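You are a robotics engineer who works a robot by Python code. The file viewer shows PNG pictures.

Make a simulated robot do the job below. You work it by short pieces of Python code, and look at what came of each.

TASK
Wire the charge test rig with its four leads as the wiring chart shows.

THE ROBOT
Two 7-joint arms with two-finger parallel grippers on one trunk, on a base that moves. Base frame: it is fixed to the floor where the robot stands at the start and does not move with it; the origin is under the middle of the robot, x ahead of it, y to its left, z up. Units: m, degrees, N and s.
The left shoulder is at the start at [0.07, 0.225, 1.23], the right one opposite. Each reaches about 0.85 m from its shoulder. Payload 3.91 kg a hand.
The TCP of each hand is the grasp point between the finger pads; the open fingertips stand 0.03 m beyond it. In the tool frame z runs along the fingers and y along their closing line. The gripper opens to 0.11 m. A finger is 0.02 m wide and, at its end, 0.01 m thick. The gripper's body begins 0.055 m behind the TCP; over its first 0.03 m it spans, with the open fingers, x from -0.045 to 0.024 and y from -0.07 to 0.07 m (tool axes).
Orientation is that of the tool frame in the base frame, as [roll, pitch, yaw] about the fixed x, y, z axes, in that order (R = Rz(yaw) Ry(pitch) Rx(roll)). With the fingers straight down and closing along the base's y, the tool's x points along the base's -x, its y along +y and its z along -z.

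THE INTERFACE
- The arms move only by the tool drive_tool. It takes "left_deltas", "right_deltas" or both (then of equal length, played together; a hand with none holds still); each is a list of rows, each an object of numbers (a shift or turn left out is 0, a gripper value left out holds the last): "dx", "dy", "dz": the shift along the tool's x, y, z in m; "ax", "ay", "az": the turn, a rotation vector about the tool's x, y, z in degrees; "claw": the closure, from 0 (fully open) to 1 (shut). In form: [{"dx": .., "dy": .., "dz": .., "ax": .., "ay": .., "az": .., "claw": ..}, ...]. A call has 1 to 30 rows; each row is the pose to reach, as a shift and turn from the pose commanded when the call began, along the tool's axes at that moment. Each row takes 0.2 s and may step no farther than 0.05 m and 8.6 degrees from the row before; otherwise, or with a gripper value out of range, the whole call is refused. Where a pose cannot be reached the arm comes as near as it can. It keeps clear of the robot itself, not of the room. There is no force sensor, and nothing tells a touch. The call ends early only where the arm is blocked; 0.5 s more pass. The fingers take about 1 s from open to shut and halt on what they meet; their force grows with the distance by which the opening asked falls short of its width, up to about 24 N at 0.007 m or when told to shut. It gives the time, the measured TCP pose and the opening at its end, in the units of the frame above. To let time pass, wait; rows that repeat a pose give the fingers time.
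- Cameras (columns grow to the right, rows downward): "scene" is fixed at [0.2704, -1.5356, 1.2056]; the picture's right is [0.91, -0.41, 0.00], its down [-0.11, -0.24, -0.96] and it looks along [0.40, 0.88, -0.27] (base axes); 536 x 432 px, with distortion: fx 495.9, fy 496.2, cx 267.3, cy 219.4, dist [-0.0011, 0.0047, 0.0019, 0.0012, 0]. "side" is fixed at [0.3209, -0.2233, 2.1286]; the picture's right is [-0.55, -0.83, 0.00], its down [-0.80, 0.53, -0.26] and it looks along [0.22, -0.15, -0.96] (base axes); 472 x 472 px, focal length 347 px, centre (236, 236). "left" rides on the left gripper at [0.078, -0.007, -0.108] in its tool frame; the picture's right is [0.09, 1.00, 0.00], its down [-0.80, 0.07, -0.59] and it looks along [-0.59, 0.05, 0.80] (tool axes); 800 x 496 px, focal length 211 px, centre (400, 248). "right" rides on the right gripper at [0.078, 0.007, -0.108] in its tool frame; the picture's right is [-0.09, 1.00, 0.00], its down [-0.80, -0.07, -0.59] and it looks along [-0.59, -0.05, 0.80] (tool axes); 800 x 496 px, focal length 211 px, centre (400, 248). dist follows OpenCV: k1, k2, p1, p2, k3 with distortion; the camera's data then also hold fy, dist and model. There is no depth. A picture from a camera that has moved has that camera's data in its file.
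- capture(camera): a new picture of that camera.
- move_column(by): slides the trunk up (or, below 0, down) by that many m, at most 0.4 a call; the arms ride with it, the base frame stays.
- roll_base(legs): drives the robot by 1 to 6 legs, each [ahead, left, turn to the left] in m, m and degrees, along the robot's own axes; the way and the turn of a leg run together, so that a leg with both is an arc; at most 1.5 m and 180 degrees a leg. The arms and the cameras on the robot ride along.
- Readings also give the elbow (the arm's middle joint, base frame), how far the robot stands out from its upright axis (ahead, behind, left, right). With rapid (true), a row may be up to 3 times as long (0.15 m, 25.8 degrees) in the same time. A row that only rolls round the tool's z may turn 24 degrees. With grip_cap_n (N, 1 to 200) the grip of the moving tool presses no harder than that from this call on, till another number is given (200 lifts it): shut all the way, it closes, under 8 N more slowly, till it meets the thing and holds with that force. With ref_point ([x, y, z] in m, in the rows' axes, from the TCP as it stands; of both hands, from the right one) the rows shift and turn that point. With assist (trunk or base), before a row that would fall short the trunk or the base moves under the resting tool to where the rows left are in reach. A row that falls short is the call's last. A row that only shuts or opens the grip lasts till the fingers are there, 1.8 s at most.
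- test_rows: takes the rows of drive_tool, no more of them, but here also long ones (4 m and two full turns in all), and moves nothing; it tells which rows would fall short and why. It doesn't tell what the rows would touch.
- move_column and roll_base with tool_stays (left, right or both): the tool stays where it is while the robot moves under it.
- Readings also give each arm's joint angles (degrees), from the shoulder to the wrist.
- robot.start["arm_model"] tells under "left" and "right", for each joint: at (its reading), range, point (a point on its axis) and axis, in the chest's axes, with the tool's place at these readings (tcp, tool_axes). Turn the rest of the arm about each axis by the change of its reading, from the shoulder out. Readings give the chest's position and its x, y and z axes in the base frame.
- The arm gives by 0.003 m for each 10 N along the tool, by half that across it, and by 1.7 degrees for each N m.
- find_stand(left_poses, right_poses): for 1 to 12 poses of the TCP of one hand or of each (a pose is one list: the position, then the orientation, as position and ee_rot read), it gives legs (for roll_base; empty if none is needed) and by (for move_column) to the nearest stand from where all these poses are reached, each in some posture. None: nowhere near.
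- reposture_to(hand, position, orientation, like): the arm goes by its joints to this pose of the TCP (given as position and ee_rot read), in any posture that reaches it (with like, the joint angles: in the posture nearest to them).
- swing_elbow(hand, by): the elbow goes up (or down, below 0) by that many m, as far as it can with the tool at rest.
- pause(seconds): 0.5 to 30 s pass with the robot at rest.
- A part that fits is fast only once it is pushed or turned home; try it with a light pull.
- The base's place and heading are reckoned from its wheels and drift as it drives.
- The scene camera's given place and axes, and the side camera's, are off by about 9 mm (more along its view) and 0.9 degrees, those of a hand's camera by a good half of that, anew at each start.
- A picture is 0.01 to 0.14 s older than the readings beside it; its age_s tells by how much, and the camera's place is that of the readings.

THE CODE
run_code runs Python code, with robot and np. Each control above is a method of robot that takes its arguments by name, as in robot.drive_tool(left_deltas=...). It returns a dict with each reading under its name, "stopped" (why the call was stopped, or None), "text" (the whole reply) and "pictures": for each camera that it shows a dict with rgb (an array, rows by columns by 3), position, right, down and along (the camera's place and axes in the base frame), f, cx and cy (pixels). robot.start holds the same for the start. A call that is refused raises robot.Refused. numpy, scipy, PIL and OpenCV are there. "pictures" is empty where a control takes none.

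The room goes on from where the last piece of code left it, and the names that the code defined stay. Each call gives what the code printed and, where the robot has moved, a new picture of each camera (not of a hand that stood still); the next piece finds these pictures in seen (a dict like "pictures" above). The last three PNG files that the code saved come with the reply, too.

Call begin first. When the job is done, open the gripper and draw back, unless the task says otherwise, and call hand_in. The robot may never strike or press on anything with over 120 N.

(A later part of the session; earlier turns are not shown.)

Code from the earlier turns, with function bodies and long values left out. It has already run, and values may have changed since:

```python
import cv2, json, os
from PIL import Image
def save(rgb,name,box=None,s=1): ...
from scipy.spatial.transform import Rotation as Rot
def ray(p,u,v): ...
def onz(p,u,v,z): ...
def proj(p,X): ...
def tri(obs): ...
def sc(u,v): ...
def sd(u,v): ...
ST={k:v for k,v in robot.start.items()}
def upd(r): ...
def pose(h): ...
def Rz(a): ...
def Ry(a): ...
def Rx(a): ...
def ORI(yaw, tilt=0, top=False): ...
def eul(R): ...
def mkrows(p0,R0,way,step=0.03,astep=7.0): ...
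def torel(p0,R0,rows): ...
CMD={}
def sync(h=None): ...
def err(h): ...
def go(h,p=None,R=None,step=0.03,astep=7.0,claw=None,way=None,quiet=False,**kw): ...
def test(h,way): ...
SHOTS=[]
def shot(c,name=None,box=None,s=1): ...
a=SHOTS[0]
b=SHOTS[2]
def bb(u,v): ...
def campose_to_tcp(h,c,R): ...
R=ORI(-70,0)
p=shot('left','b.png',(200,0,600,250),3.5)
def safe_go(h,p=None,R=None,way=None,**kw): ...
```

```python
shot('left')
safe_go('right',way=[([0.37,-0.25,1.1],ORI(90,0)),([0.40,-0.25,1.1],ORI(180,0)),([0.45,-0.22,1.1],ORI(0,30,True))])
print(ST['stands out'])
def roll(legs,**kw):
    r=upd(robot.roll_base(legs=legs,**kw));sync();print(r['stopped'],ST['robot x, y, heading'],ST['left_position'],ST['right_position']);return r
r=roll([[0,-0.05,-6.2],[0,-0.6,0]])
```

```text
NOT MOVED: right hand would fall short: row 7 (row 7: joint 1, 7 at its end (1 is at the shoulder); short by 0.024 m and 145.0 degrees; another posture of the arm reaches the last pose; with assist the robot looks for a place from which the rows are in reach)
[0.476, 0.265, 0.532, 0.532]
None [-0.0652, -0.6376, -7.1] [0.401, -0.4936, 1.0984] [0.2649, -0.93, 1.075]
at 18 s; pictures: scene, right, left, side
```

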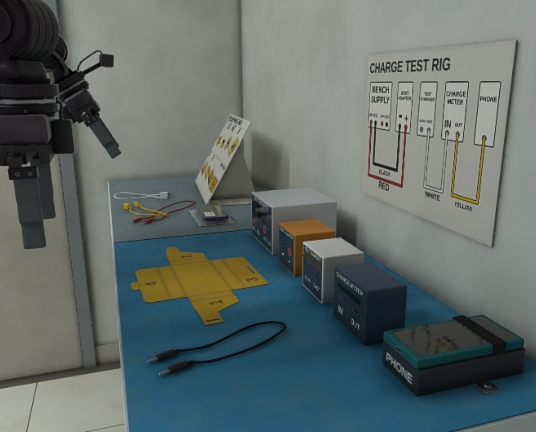

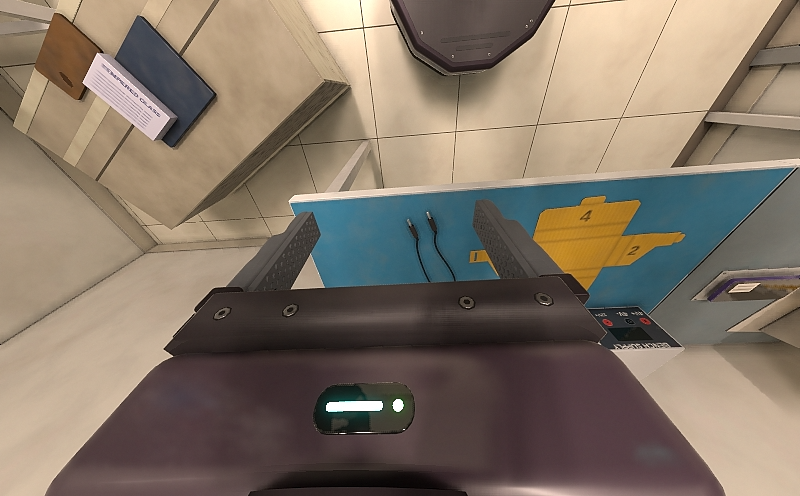

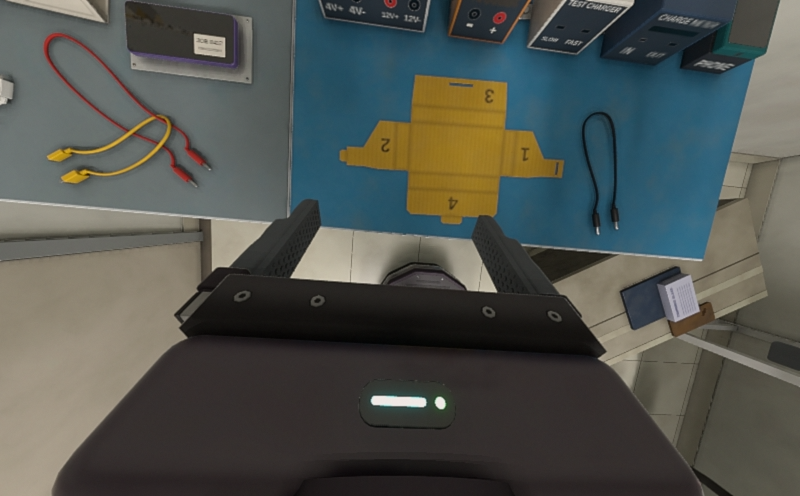

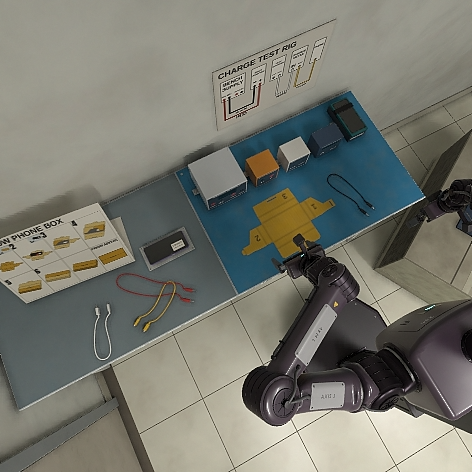

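```python
from scipy.optimize import least_squares
AM=robot.start['arm_model']
def fk(h,q,allpts=False):
    m=AM[h];R=np.eye(3);t=np.zeros(3);pts=[]
    for i in range(7):
        a=np.array(m['axis'][i]);a=a/np.linalg.norm(a);p=np.array(m['point'][i])
        pts.append(R@p+t)
        Ri=Rot.from_rotvec(a*np.radians(q[i]-m['at'][i])).as_matrix()
        t=R@(p-Ri@p)+t;R=R@Ri
    p=R@np.array(m['tcp'])+t;Rt=R@np.array(m['tool_axes']).T
    C=np.array(ST['chest axes']).T;c=np.array(ST['chest position'])
    if allpts: return [C@x+c for x in pts]+[C@p+c]
    return C@p+c,C@Rt
for h in('left','right'):
    p,R=fk(h,ST[h+'_joint angles']);print(p-pose(h)[0],Rot.from_matrix(R@pose(h)[1].T).as_rotvec(degrees=True))
def ik(h,p,R,n=25,seed=0):
    rg=np.array(AM[h]['range']);rng=np.random.default_rng(seed);out=[]
    mid=rg.mean(1);half=(rg[:,1]-rg[:,0])/2
    def f(q):
        pp,RR=fk(h,q)
        return np.r_[(pp-p)*1000,Rot.from_matrix(RR@R.T).as_rotvec(degrees=True)*3,((q-mid)/half)**3]
    for i in range(n):
        s=least_squares(f,rng.uniform(rg[:,0],rg[:,1]),bounds=(rg[:,0],rg[:,1]),max_nfev=60)
        if np.linalg.norm(s.fun[:6])<1 and not any(np.abs(s.x-o[1]).max()<10 for o in out): out.append((s.cost,s.x))
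    out.sort(key=lambda o:o[0]);return out
for c,q in ik('right',np.array([0.42,-0.92,1.08]),ORI(-6,35,True)): print(round(c,2),q.round(0),fk('right',q,True)[3])
print()
for c,q in ik('right',np.array([0.64,-0.92,0.90]),ORI(-6,45,True)): print(round(c,2),q.round(0),fk('right',q,True)[3])
print(ST['right_joint angles'],ST['right_elbow'],ST['left_elbow'])
```

```text
[-0.004   0.0019  0.0033] [-0.111  -0.2575 -0.0893]
[-0.0058  0.0008  0.0024] [-0.1493 -0.1087 -0.0029]
0.32 [ 120.   58. -110.  121.  -70.  -14.  -30.] [ 0.0957 -1.131   1.313 ]
0.34 [-38. 132.  42. 123. -54.  -8. -24.] [ 0.0829 -1.101   1.3879]
0.84 [  25.   21.  -20.  123.   47. -113.  159.] [ 0.0946 -0.9871  0.9841]
1.13 [  20.   -9.    7.  125.  -20. -110. -172.] [ 0.0958 -0.838   0.9601]

0.02 [ 63.  31. -71.  64. -34. -34. -88.] [ 0.1922 -1.0378  1.1166]
0.03 [  53.   28.  -53.   65.  -32.  -41. -103.] [ 0.1784 -1.0243  1.0784]
0.05 [ 78.  31. -98.  65. -32. -25. -68.] [ 0.213  -1.039   1.1748]
0.12 [  41.   19.  -29.   66.  -23.  -50. -131.] [ 0.1588 -0.9812  1.0251]
0.49 [ 35. -14.  11.  67.  18. -52. 151.] [ 0.1604 -0.8218  1.0032]
[-22.9, 128.1, 36.3, 131.5, -70.3, 30.1, 156.4] [0.0373, -1.1069, 1.4009] [0.1785, -0.2034, 1.3801]
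at 18 s; pictures: none, as the robot has not moved
```

```python
def repost(h,p,R,like):
    r=upd(robot.reposture_to(hand=h,position=[float(x) for x in p],orientation=eul(R),like=[float(x) for x in like]));sync(h)
    print(r['stopped'],ST[h+'_position'],ST[h+'_ee_rot'],ST[h+'_joint angles']);return r
repost('right',[0.42,-0.92,1.08],ORI(-6,35,True),[120,58,-110,121,-70,-14,-30])
# left hand: look at the chart
safe_go('left',[0.56,-0.60,1.10],ORI(-15,90,True))
p=shot('left','a.png')
```

```text
None [0.4215, -0.9187, 1.0801] [179.7, -35.0, -6.0] [116.1, 59.3, -104.7, 122.0, -72.6, -15.5, -30.1]
left [ 0.5616 -0.598   1.101 ] err mm [1.6 2.  1. ] deg [-0.29 -0.08  0.3 ] open 0.1099 J [112.1, 34.3, -147.0, 113.1, 45.0, -62.2, -87.3]
at 26 s; pictures: scene, right, left, side, a.png
```

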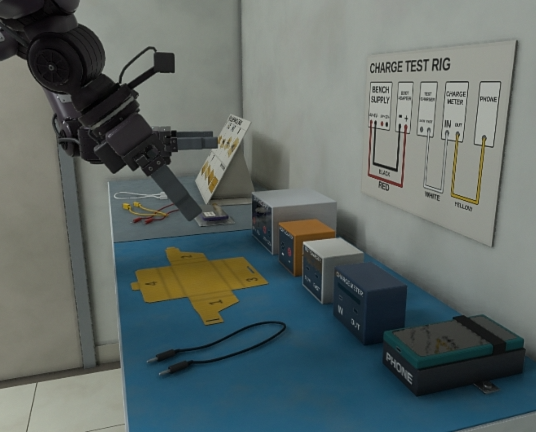

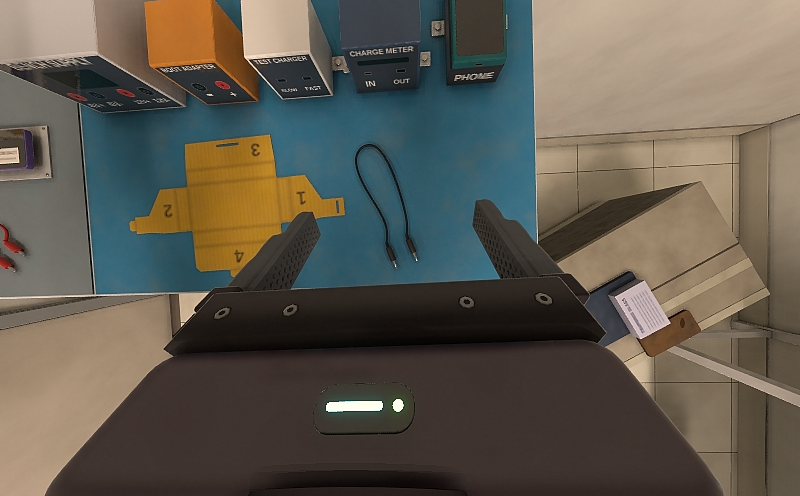

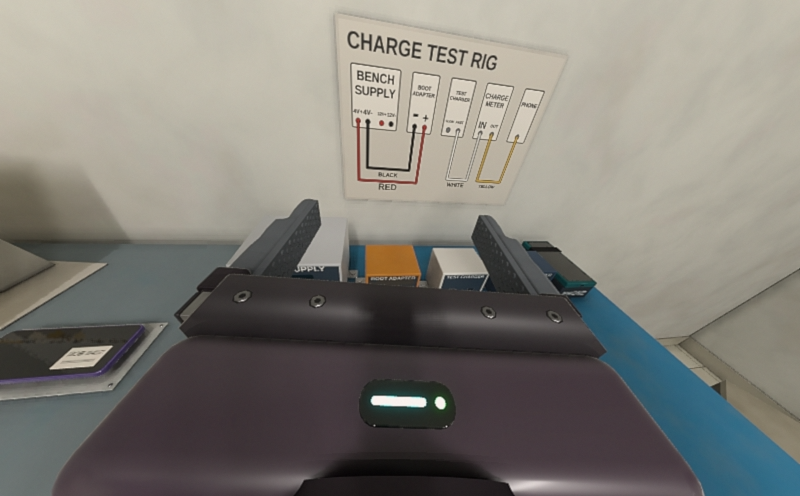

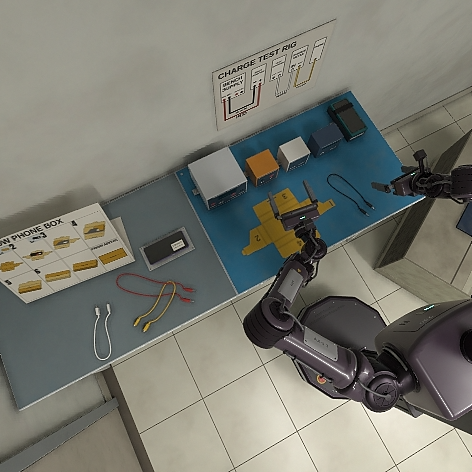

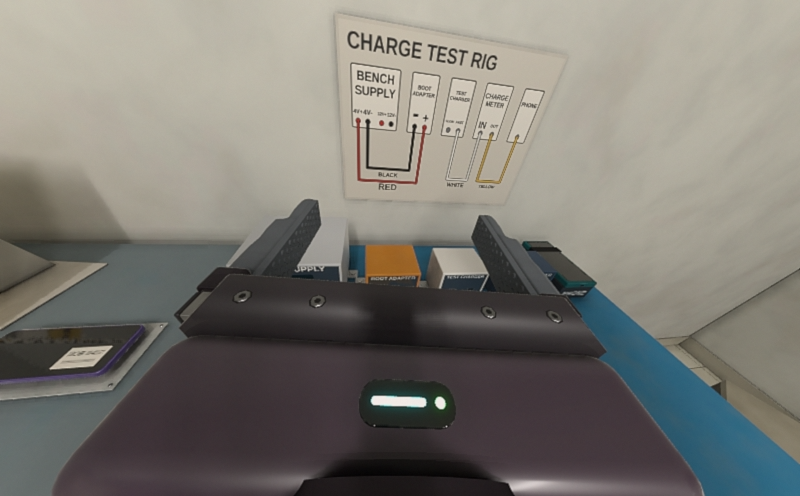

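```python
save(p['rgb'],'a.png',(320,0,580,210),5)
safe_go('left',[0.42,-0.40,1.08],ORI(-6,40,True))
Y0=-6.2
def rig(u,v,z): # u along the inward normal, v to the left; origin near the meter's face
    return np.array([0.70,-0.93,0])+Rz(Y0)@np.array([u,v,z])
safe_go('right',rig(-0.08,0,0.90),ORI(Y0,55,True))
p=shot('right','b.png',(150,0,650,250),3)
```

```text
left [ 0.4192 -0.3977  1.0805] err mm [-0.8  2.3  0.5] deg [-0.56 -0.24 -0.15] open 0.1099 J [115.7, 85.6, -101.5, 137.4, -72.6, -20.1, -40.1]
right [ 0.6212 -0.9192  0.8988] err mm [ 0.7  2.2 -1.2] deg [ 0.21 -0.22  0.53] open 0.1101 J [86.6, 35.5, -119.5, 78.0, -13.4, -31.5, -59.1]
at 31 s; pictures: scene, right, left, side, a.png, b.png
```

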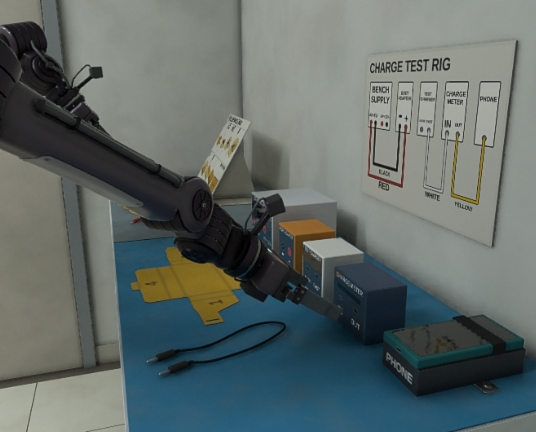

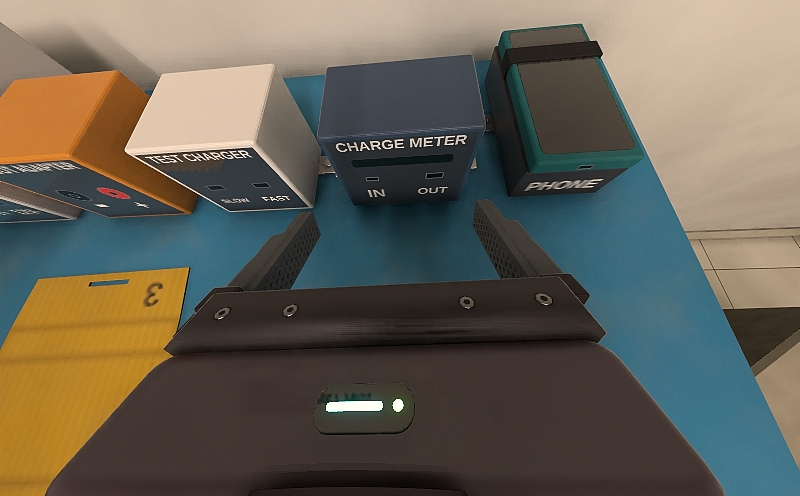

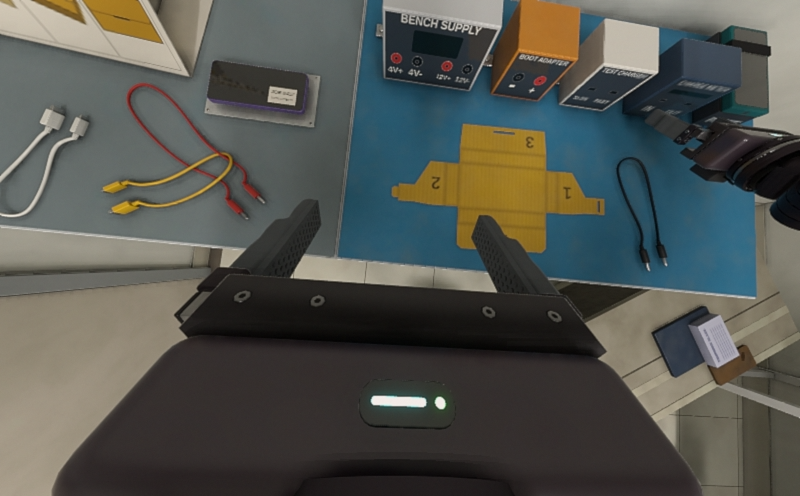

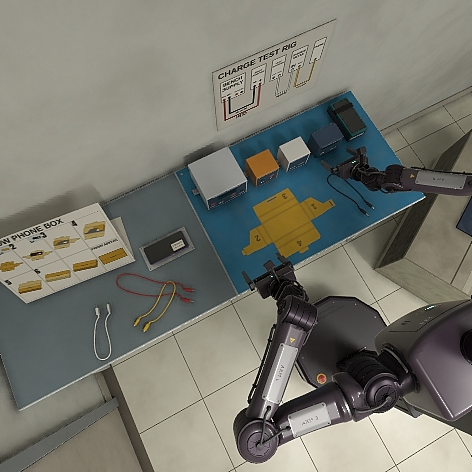

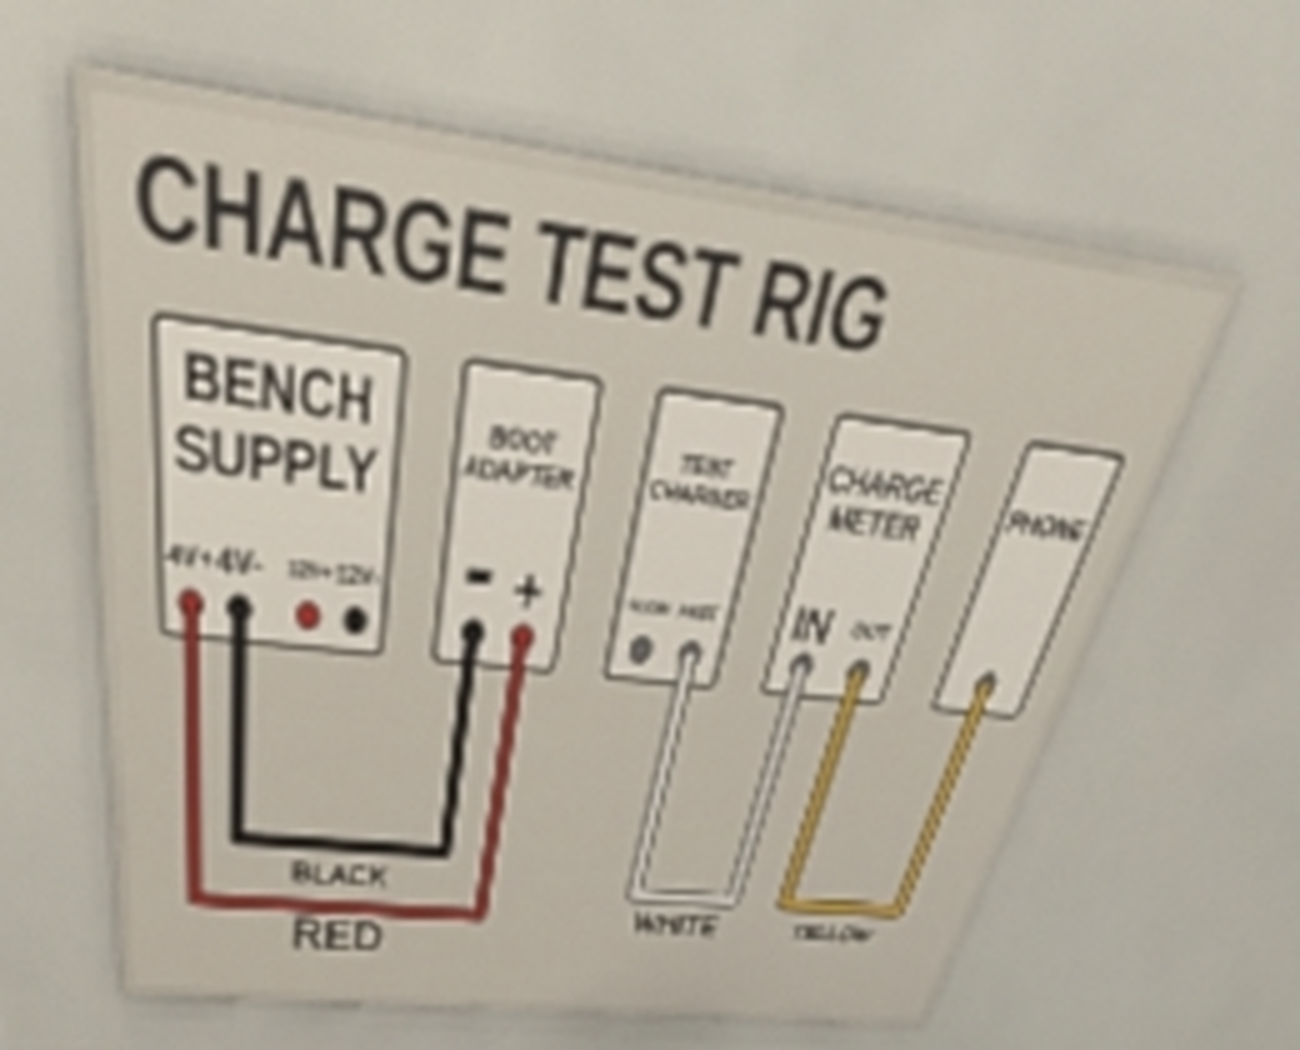

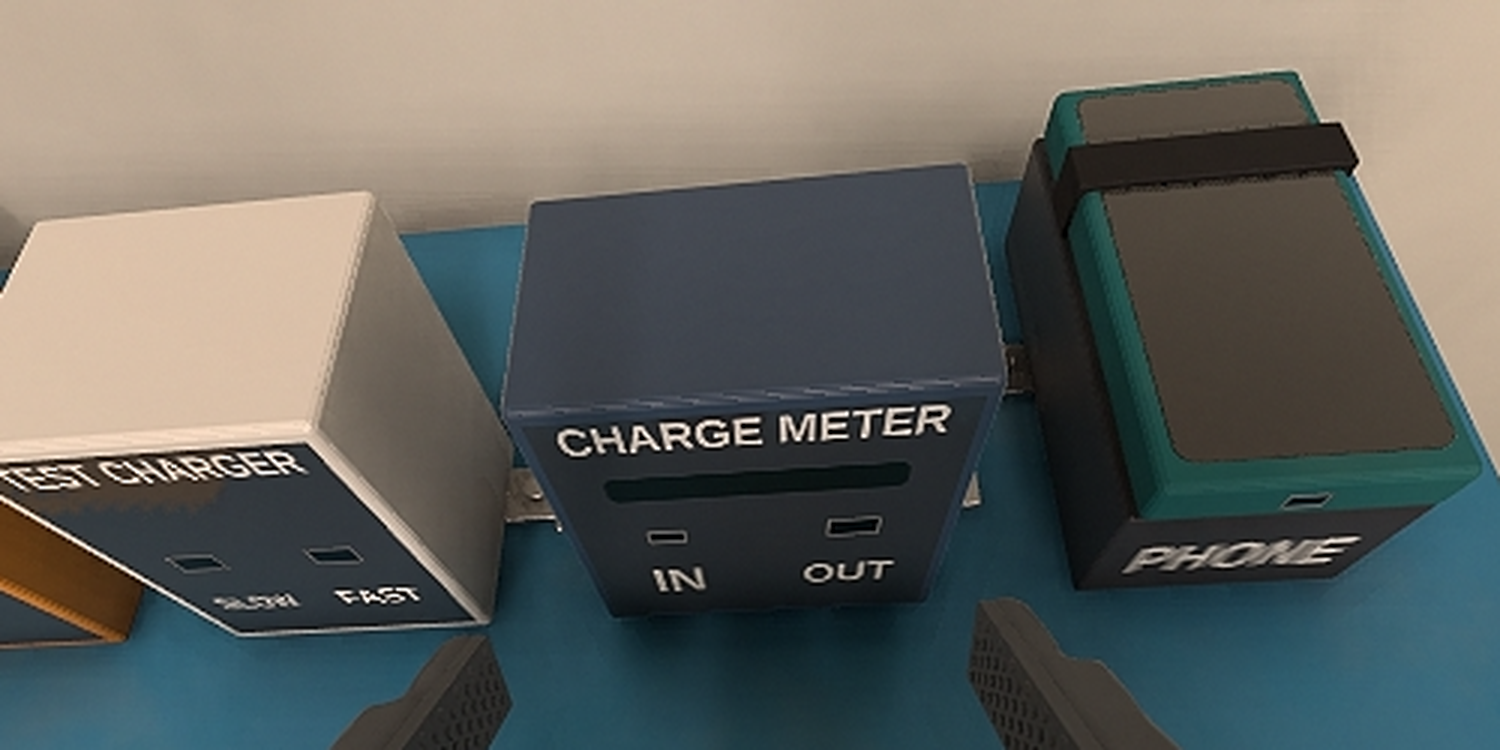

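```python
CAL=[p['id']]
def tour(h,L):
    for pos,R in L:
        r=safe_go(h,pos,R,quiet=True)
        if r is None: continue
        if r['stopped']: break
        robot.pause(seconds=0.5)
        upd(robot.pause(seconds=0.5))
        q=shot(h);CAL.append(q['id']);e=err(h);print(q['id'],e[0].round(1),e[1].round(2),ST[h+'_joint angles'])
tour('right',[(rig(-0.07,-0.13,0.90),ORI(Y0,55,True)),
 (rig(-0.08,-0.08,0.91),ORI(Y0-25,60,True)),
 (rig(-0.09,0.0,0.92),ORI(Y0+30,60,True)),
 (rig(-0.07,0.13,0.90),ORI(Y0,60,True)),
 (rig(-0.08,0.25,0.90),ORI(Y0+10,55,True)),
 (rig(-0.10,0.33,0.92),ORI(Y0+35,55,True)),
 (rig(-0.14,0.20,0.99),ORI(Y0+20,30,True)),
 (rig(-0.14,0.10,1.0),ORI(Y0-30,35,True)),
 (rig(-0.16,0.10,0.98),ORI(Y0+50,25,True)),
 (rig(-0.16,0.10,0.98),ORI(Y0+100,0,True)),
])
def sheet(ids,name,box=(0,0,800,320),n=2,s=1):
    ims=[np.array(Image.fromarray(SHOTS[i]['rgb']).crop(box).resize((int((box[2]-box[0])*s),int((box[3]-box[1])*s)),Image.LANCZOS)) for i in ids]
    for i,im in zip(ids,ims): cv2.putText(im,str(i),(5,20),0,0.7,(255,255,0),2)
    while len(ims)%n: ims.append(ims[0]*0)
    save(np.vstack([np.hstack(ims[i:i+n]) for i in range(0,len(ims),n)]),name)
sheet(CAL[1:],'a.png')
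```

```text
9 [ 0.7 -0.8 -0.8] [ 0.22 -0.12  0.03] [88.6, 46.1, -123.9, 72.2, -6.8, -17.0, -65.3]
10 [-0.5 -1.1  0.4] [ 0.21 -0.13  0.43] [82.9, 37.1, -110.9, 75.6, -26.3, -50.3, -44.6]
11 [-1.2 -1.8  0.8] [0.1  0.26 0.15] [86.8, 45.1, -121.6, 77.2, 3.7, -0.2, -84.2]
12 [-2.  -1.2  0. ] [0.21 0.08 0.05] [76.9, 21.0, -107.2, 70.3, -13.6, -43.8, -64.3]
13 [-1.7  2.   0. ] [0.05 0.1  0.28] [76.5, 6.6, -103.6, 60.4, -21.7, -37.3, -65.4]
14 [-2.9  0.4  0.4] [0.2  0.11 0.13] [80.1, 3.7, -107.3, 59.0, -16.2, -16.7, -77.2]
15 [-2.9  0.2  1.5] [ 0.22 -0.15  0.3 ] [94.0, 15.6, -97.6, 72.7, -60.1, -12.1, -55.4]
16 [-0.8 -1.3  2.6] [0.32 0.02 0.37] [97.6, 12.0, -103.0, 69.2, -79.0, -23.9, -4.3]
17 [-1.9  0.1  1.6] [0.46 0.17 0.41] [101.8, 30.3, -112.0, 78.2, -50.2, 13.7, -87.4]
18 [-1.4  0.   1.4] [0.2  0.01 0.4 ] [108.6, 1.7, -134.9, 52.3, -63.6, 41.1, -138.1]
at 60 s; pictures: scene, right, side, a.png
```

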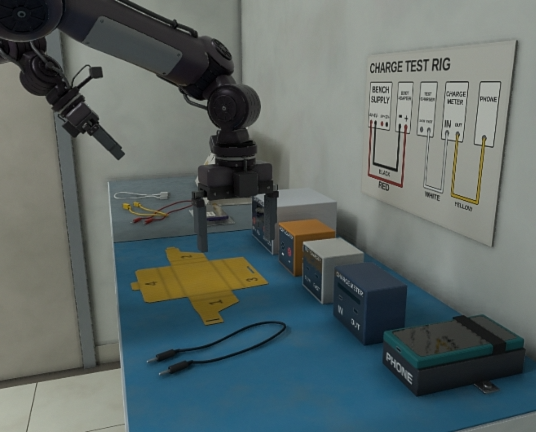

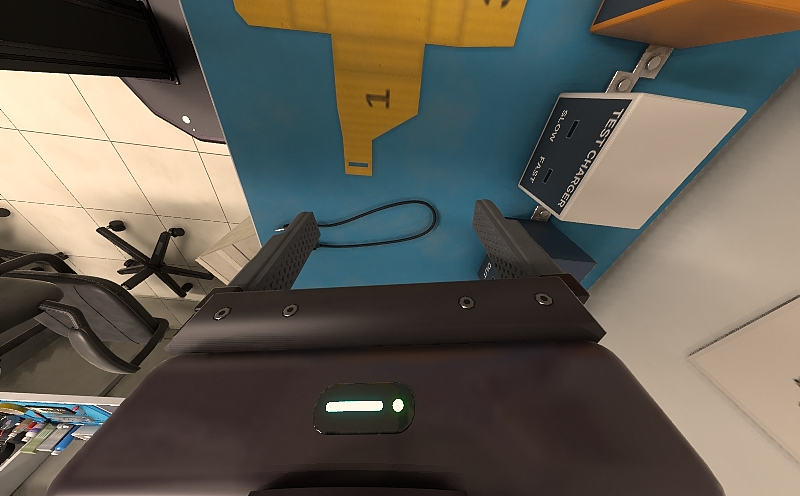

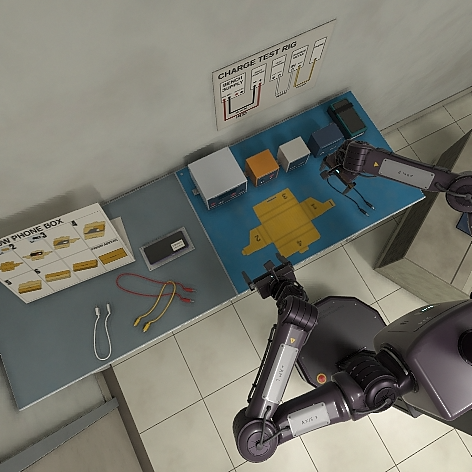

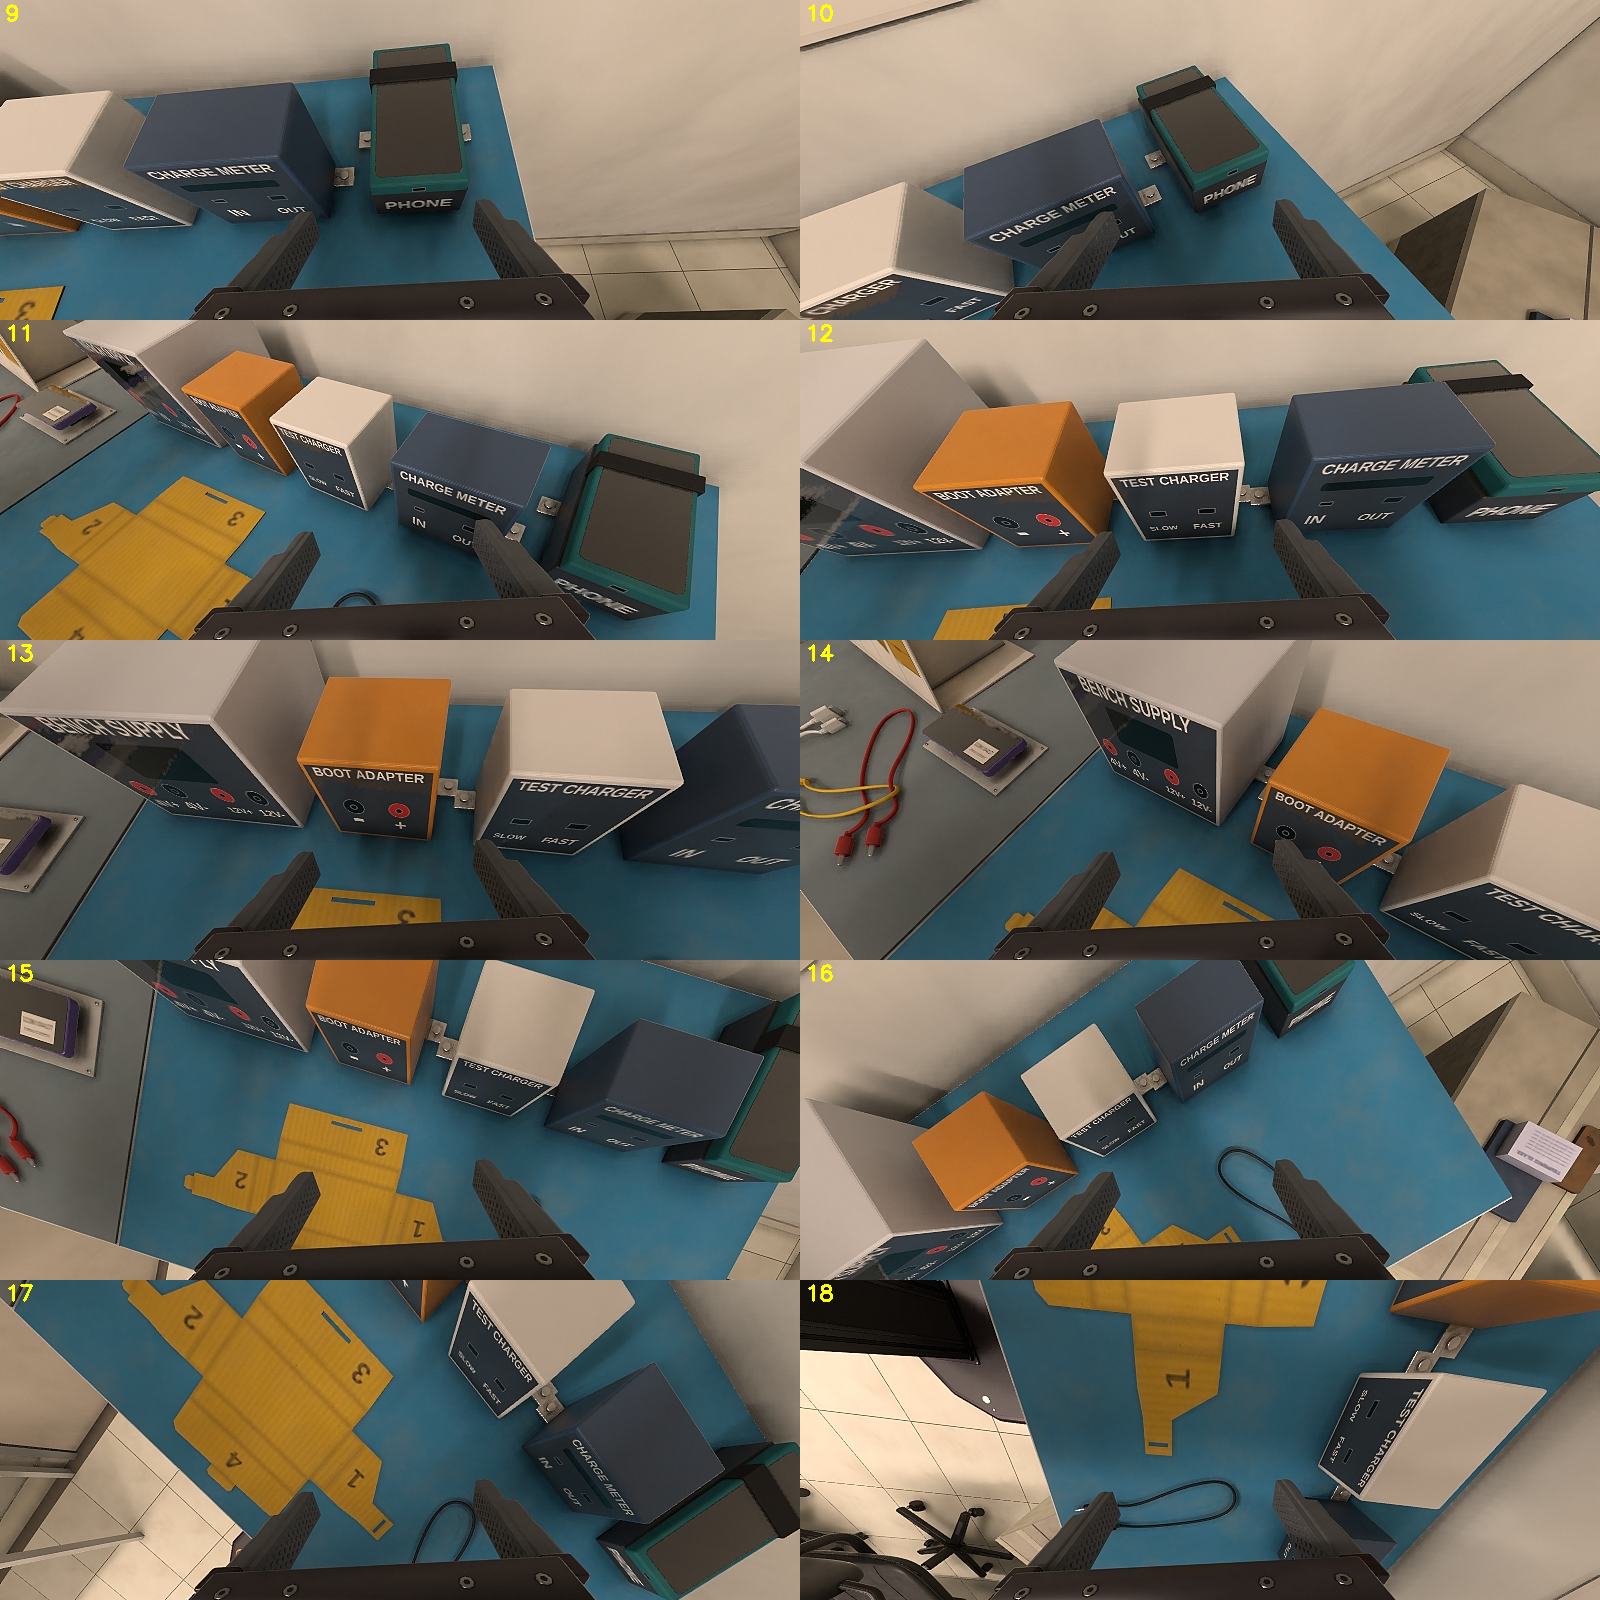

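```python
n0=len(CAL)
tour('right',[(rig(-0.16,0.05,0.98),ORI(Y0+20,10,True)),
 (rig(-0.16,0.03,0.98),ORI(Y0-50,10,True)),
 (rig(-0.14,0.03,0.96),ORI(Y0-110,0,True)),
 (rig(-0.07,0.03,0.93),ORI(Y0,10)),
 (rig(-0.055,0.0,0.885),ORI(Y0,25)),
 (rig(-0.055,-0.14,0.885),ORI(Y0,25)),
 (rig(-0.055,0.13,0.885),ORI(Y0,25)),
 (rig(-0.055,0.26,0.885),ORI(Y0,25)),
 (rig(-0.16,0.0,0.97),ORI(Y0,10)),
 (rig(-0.16,0.0,0.99),ORI(Y0-90,0,True)),
 (rig(-0.22,-0.05,1.05),ORI(Y0,35,True)),
])
sheet(CAL[n0:],'a.png')
```

```text
19 [-1.2 -1.3  1.3] [ 0.1   0.02 -0.08] [102.8, 22.7, -111.4, 66.5, -69.9, 13.3, -65.2]
20 [-1.6  1.1  0.4] [-0.03 -0.14  0.32] [104.2, 14.6, -118.3, 59.3, -75.8, 14.0, 3.1]
21 [-1.  -1.1 -0.1] [0.04 0.09 0.1 ] [98.2, 6.5, -122.2, 36.3, -77.0, 29.9, 50.0]
22 [-2.3  1.9  0.2] [ 0.59 -0.06  0.1 ] [91.2, -3.7, -144.0, 18.9, -54.7, 44.9, 131.3]
23 [-1.9  0.5  0.8] [ 0.18 -0.02  0.08] [90.0, 14.8, -121.7, 42.8, -45.6, 8.3, 127.7]
24 [-1.   0.3 -0.3] [ 0.18 -0.02  0.08] [88.0, 24.1, -124.0, 34.8, -41.2, 17.8, 115.9]
25 [-4.6 -0.2  3.1] [ 0.18 -0.02  0.08] [84.8, -4.4, -116.5, 25.9, -52.1, 5.9, 128.7]
NOT MOVED: right hand would fall short: row 1 (row 1: the arm would meet the robot's body; short by 0.024 m and 0.0 degrees; the last pose is in reach with the trunk moved by -0.1 m; with assist the robot looks for a place from which the rows are in reach)
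26 [-2.8 -1.4  1.6] [ 0.37 -0.24  0.17] [104.6, 27.3, -115.4, 69.0, -68.8, 12.3, 132.3]
27 [-1.6  0.1  0.5] [ 0.29 -0.13  0.2 ] [110.4, 14.6, -132.8, 56.1, -68.3, 36.9, 40.3]
28 [-2.2 -2.1 -0.3] [0.36 0.26 0.13] [123.7, 55.6, -122.8, 110.0, -57.3, -11.2, -39.4]
at 97 s; pictures: scene, right, side, a.png
```

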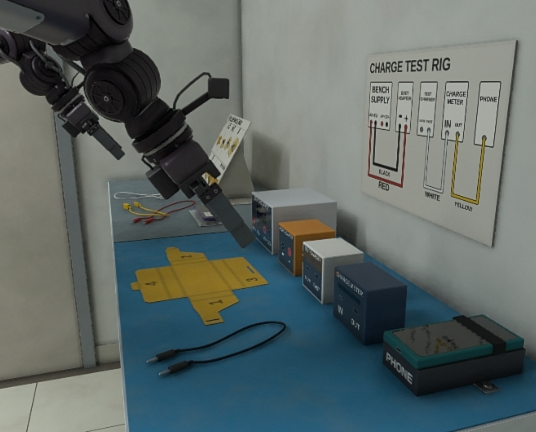

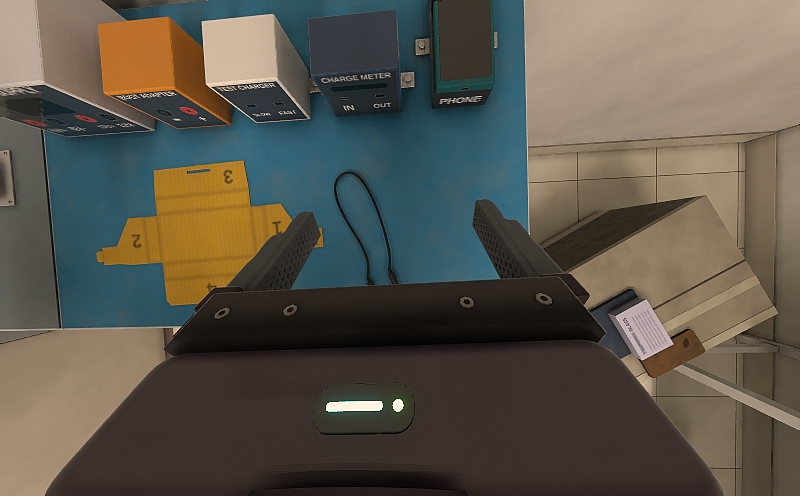

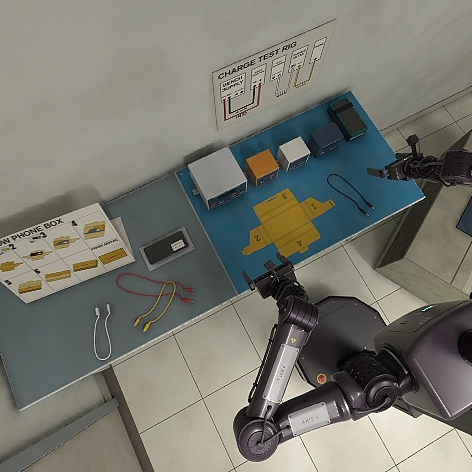

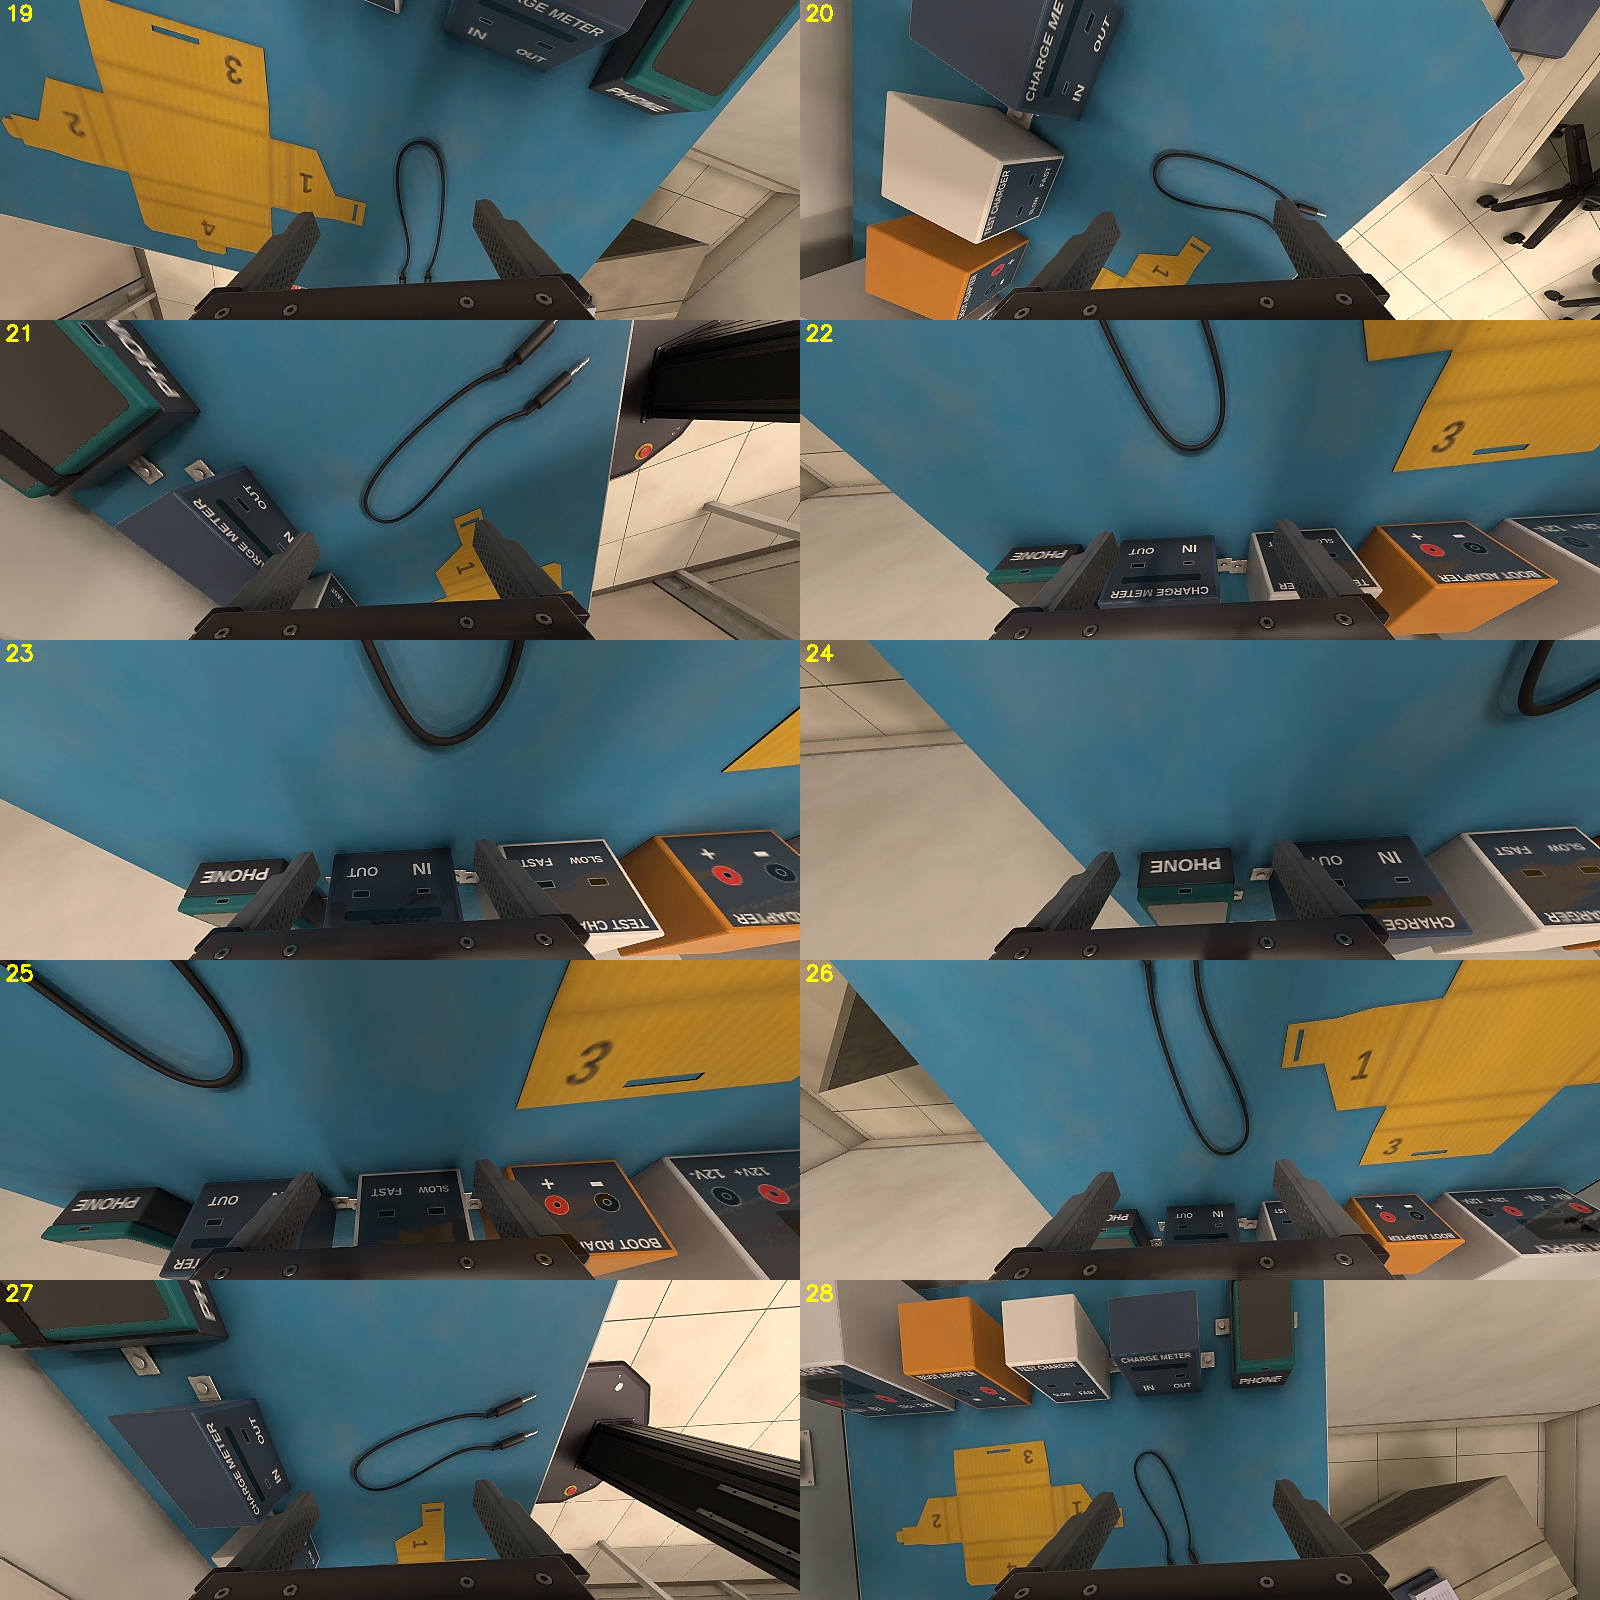

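```python
n0=len(CAL)
tour('left',[(rig(-0.14,0.45,1.0),ORI(Y0,40,True)),
 (rig(-0.07,0.48,0.90),ORI(Y0,55,True)),
 (rig(-0.09,0.42,0.91),ORI(Y0+25,60,True)),
 (rig(-0.09,0.42,0.91),ORI(Y0-30,60,True)),
 (rig(-0.07,0.28,0.90),ORI(Y0,55,True)),
 (rig(-0.09,0.14,0.91),ORI(Y0-20,55,True)),
 (rig(-0.14,0.30,0.99),ORI(Y0-40,25,True)),
 (rig(-0.16,0.35,0.98),ORI(Y0-90,0,True)),
 (rig(-0.16,0.35,0.98),ORI(Y0,10,True)),
 (rig(-0.16,0.38,0.98),ORI(Y0+50,10,True)),
 (rig(-0.14,0.38,0.96),ORI(Y0+110,0,True)),
 (rig(-0.07,0.38,0.93),ORI(Y0,10)),
 (rig(-0.055,0.47,0.885),ORI(Y0,25)),
 (rig(-0.055,0.28,0.885),ORI(Y0,25)),
 (rig(-0.16,0.4,0.97),ORI(Y0,10)),
 (rig(-0.16,0.45,0.99),ORI(Y0+90,0,True)),
 (rig(-0.20,0.5,1.05),ORI(Y0,35,True)),
])
sheet(CAL[n0:],'a.png',n=3,s=0.75)
```

```text
29 [ 1.9  1.7 -0.4] [-0.3   0.03 -0.06] [101.9, 50.5, -108.7, 94.5, -50.1, -20.8, -49.4]
30 [ 3.1  1.2 -1. ] [-0.07 -0.09 -0.08] [87.7, 44.9, -118.6, 78.1, -12.0, -25.6, -64.1]
31 [3.4 1.  0.9] [-0.17  0.05  0.04] [78.7, 32.3, -101.3, 77.2, -36.5, -59.6, -40.2]
32 [2.6 1.9 0.6] [-0.08 -0.19 -0.01] [88.7, 47.3, -124.6, 78.8, 5.3, -1.1, -83.1]
33 [0.7 1.3 3. ] [ 0.13  0.09 -0.34] [81.3, 21.4, -106.6, 71.3, -25.9, -40.9, -55.9]
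34 [ 2.5  1.  -0.8] [-0.14 -0.15  0.12] [81.6, 9.0, -108.3, 65.0, -20.1, -30.5, -65.4]
35 [ 2.3 -0.1  0.9] [-0.13  0.13 -0.08] [101.0, 27.8, -107.0, 74.4, -55.8, 8.5, -78.4]
36 [1.7 1.  0.5] [-0.19  0.12 -0.  ] [108.7, 9.8, -130.5, 55.8, -68.0, 35.7, -132.6]
37 [1.3 2.4 1.8] [ 0.1  -0.01 -0.18] [103.9, 21.0, -112.6, 67.2, -71.6, 11.2, -42.0]
38 [1.3 1.9 1.3] [-0.07  0.07 -0.2 ] [105.7, 16.2, -118.9, 61.1, -76.3, 14.8, 4.7]
39 [ 1.6  1.9 -0.1] [-0.17  0.27 -0.  ] [99.3, 8.8, -121.8, 39.1, -77.1, 29.4, 51.9]
40 [1.8 0.9 1.1] [-0.21 -0.08 -0.03] [90.6, -3.2, -140.0, 16.0, -60.1, 42.3, 126.3]
41 [0.4 0.9 0.5] [-0.19 -0.08  0.02] [91.4, 23.3, -121.8, 46.1, -44.7, 9.0, 124.1]
42 [1.  1.4 1.1] [-0.09  0.01  0.06] [86.3, -2.6, -115.8, 28.1, -53.2, 5.0, 130.1]
43 [0.8 3.6 1.3] [-0.21 -0.08 -0.13] [103.1, 28.0, -112.0, 69.1, -71.3, 9.6, 133.1]
44 [ 0.9  1.8 -0.7] [-0.19  0.12 -0.1 ] [111.7, 20.1, -134.6, 58.2, -68.3, 36.3, 38.0]
45 [0.9 1.3 1.3] [-0.34 -0.06  0.07] [124.2, 59.8, -124.0, 106.0, -56.4, -9.9, -45.6]
at 156 s; pictures: scene, left, side, a.png
```

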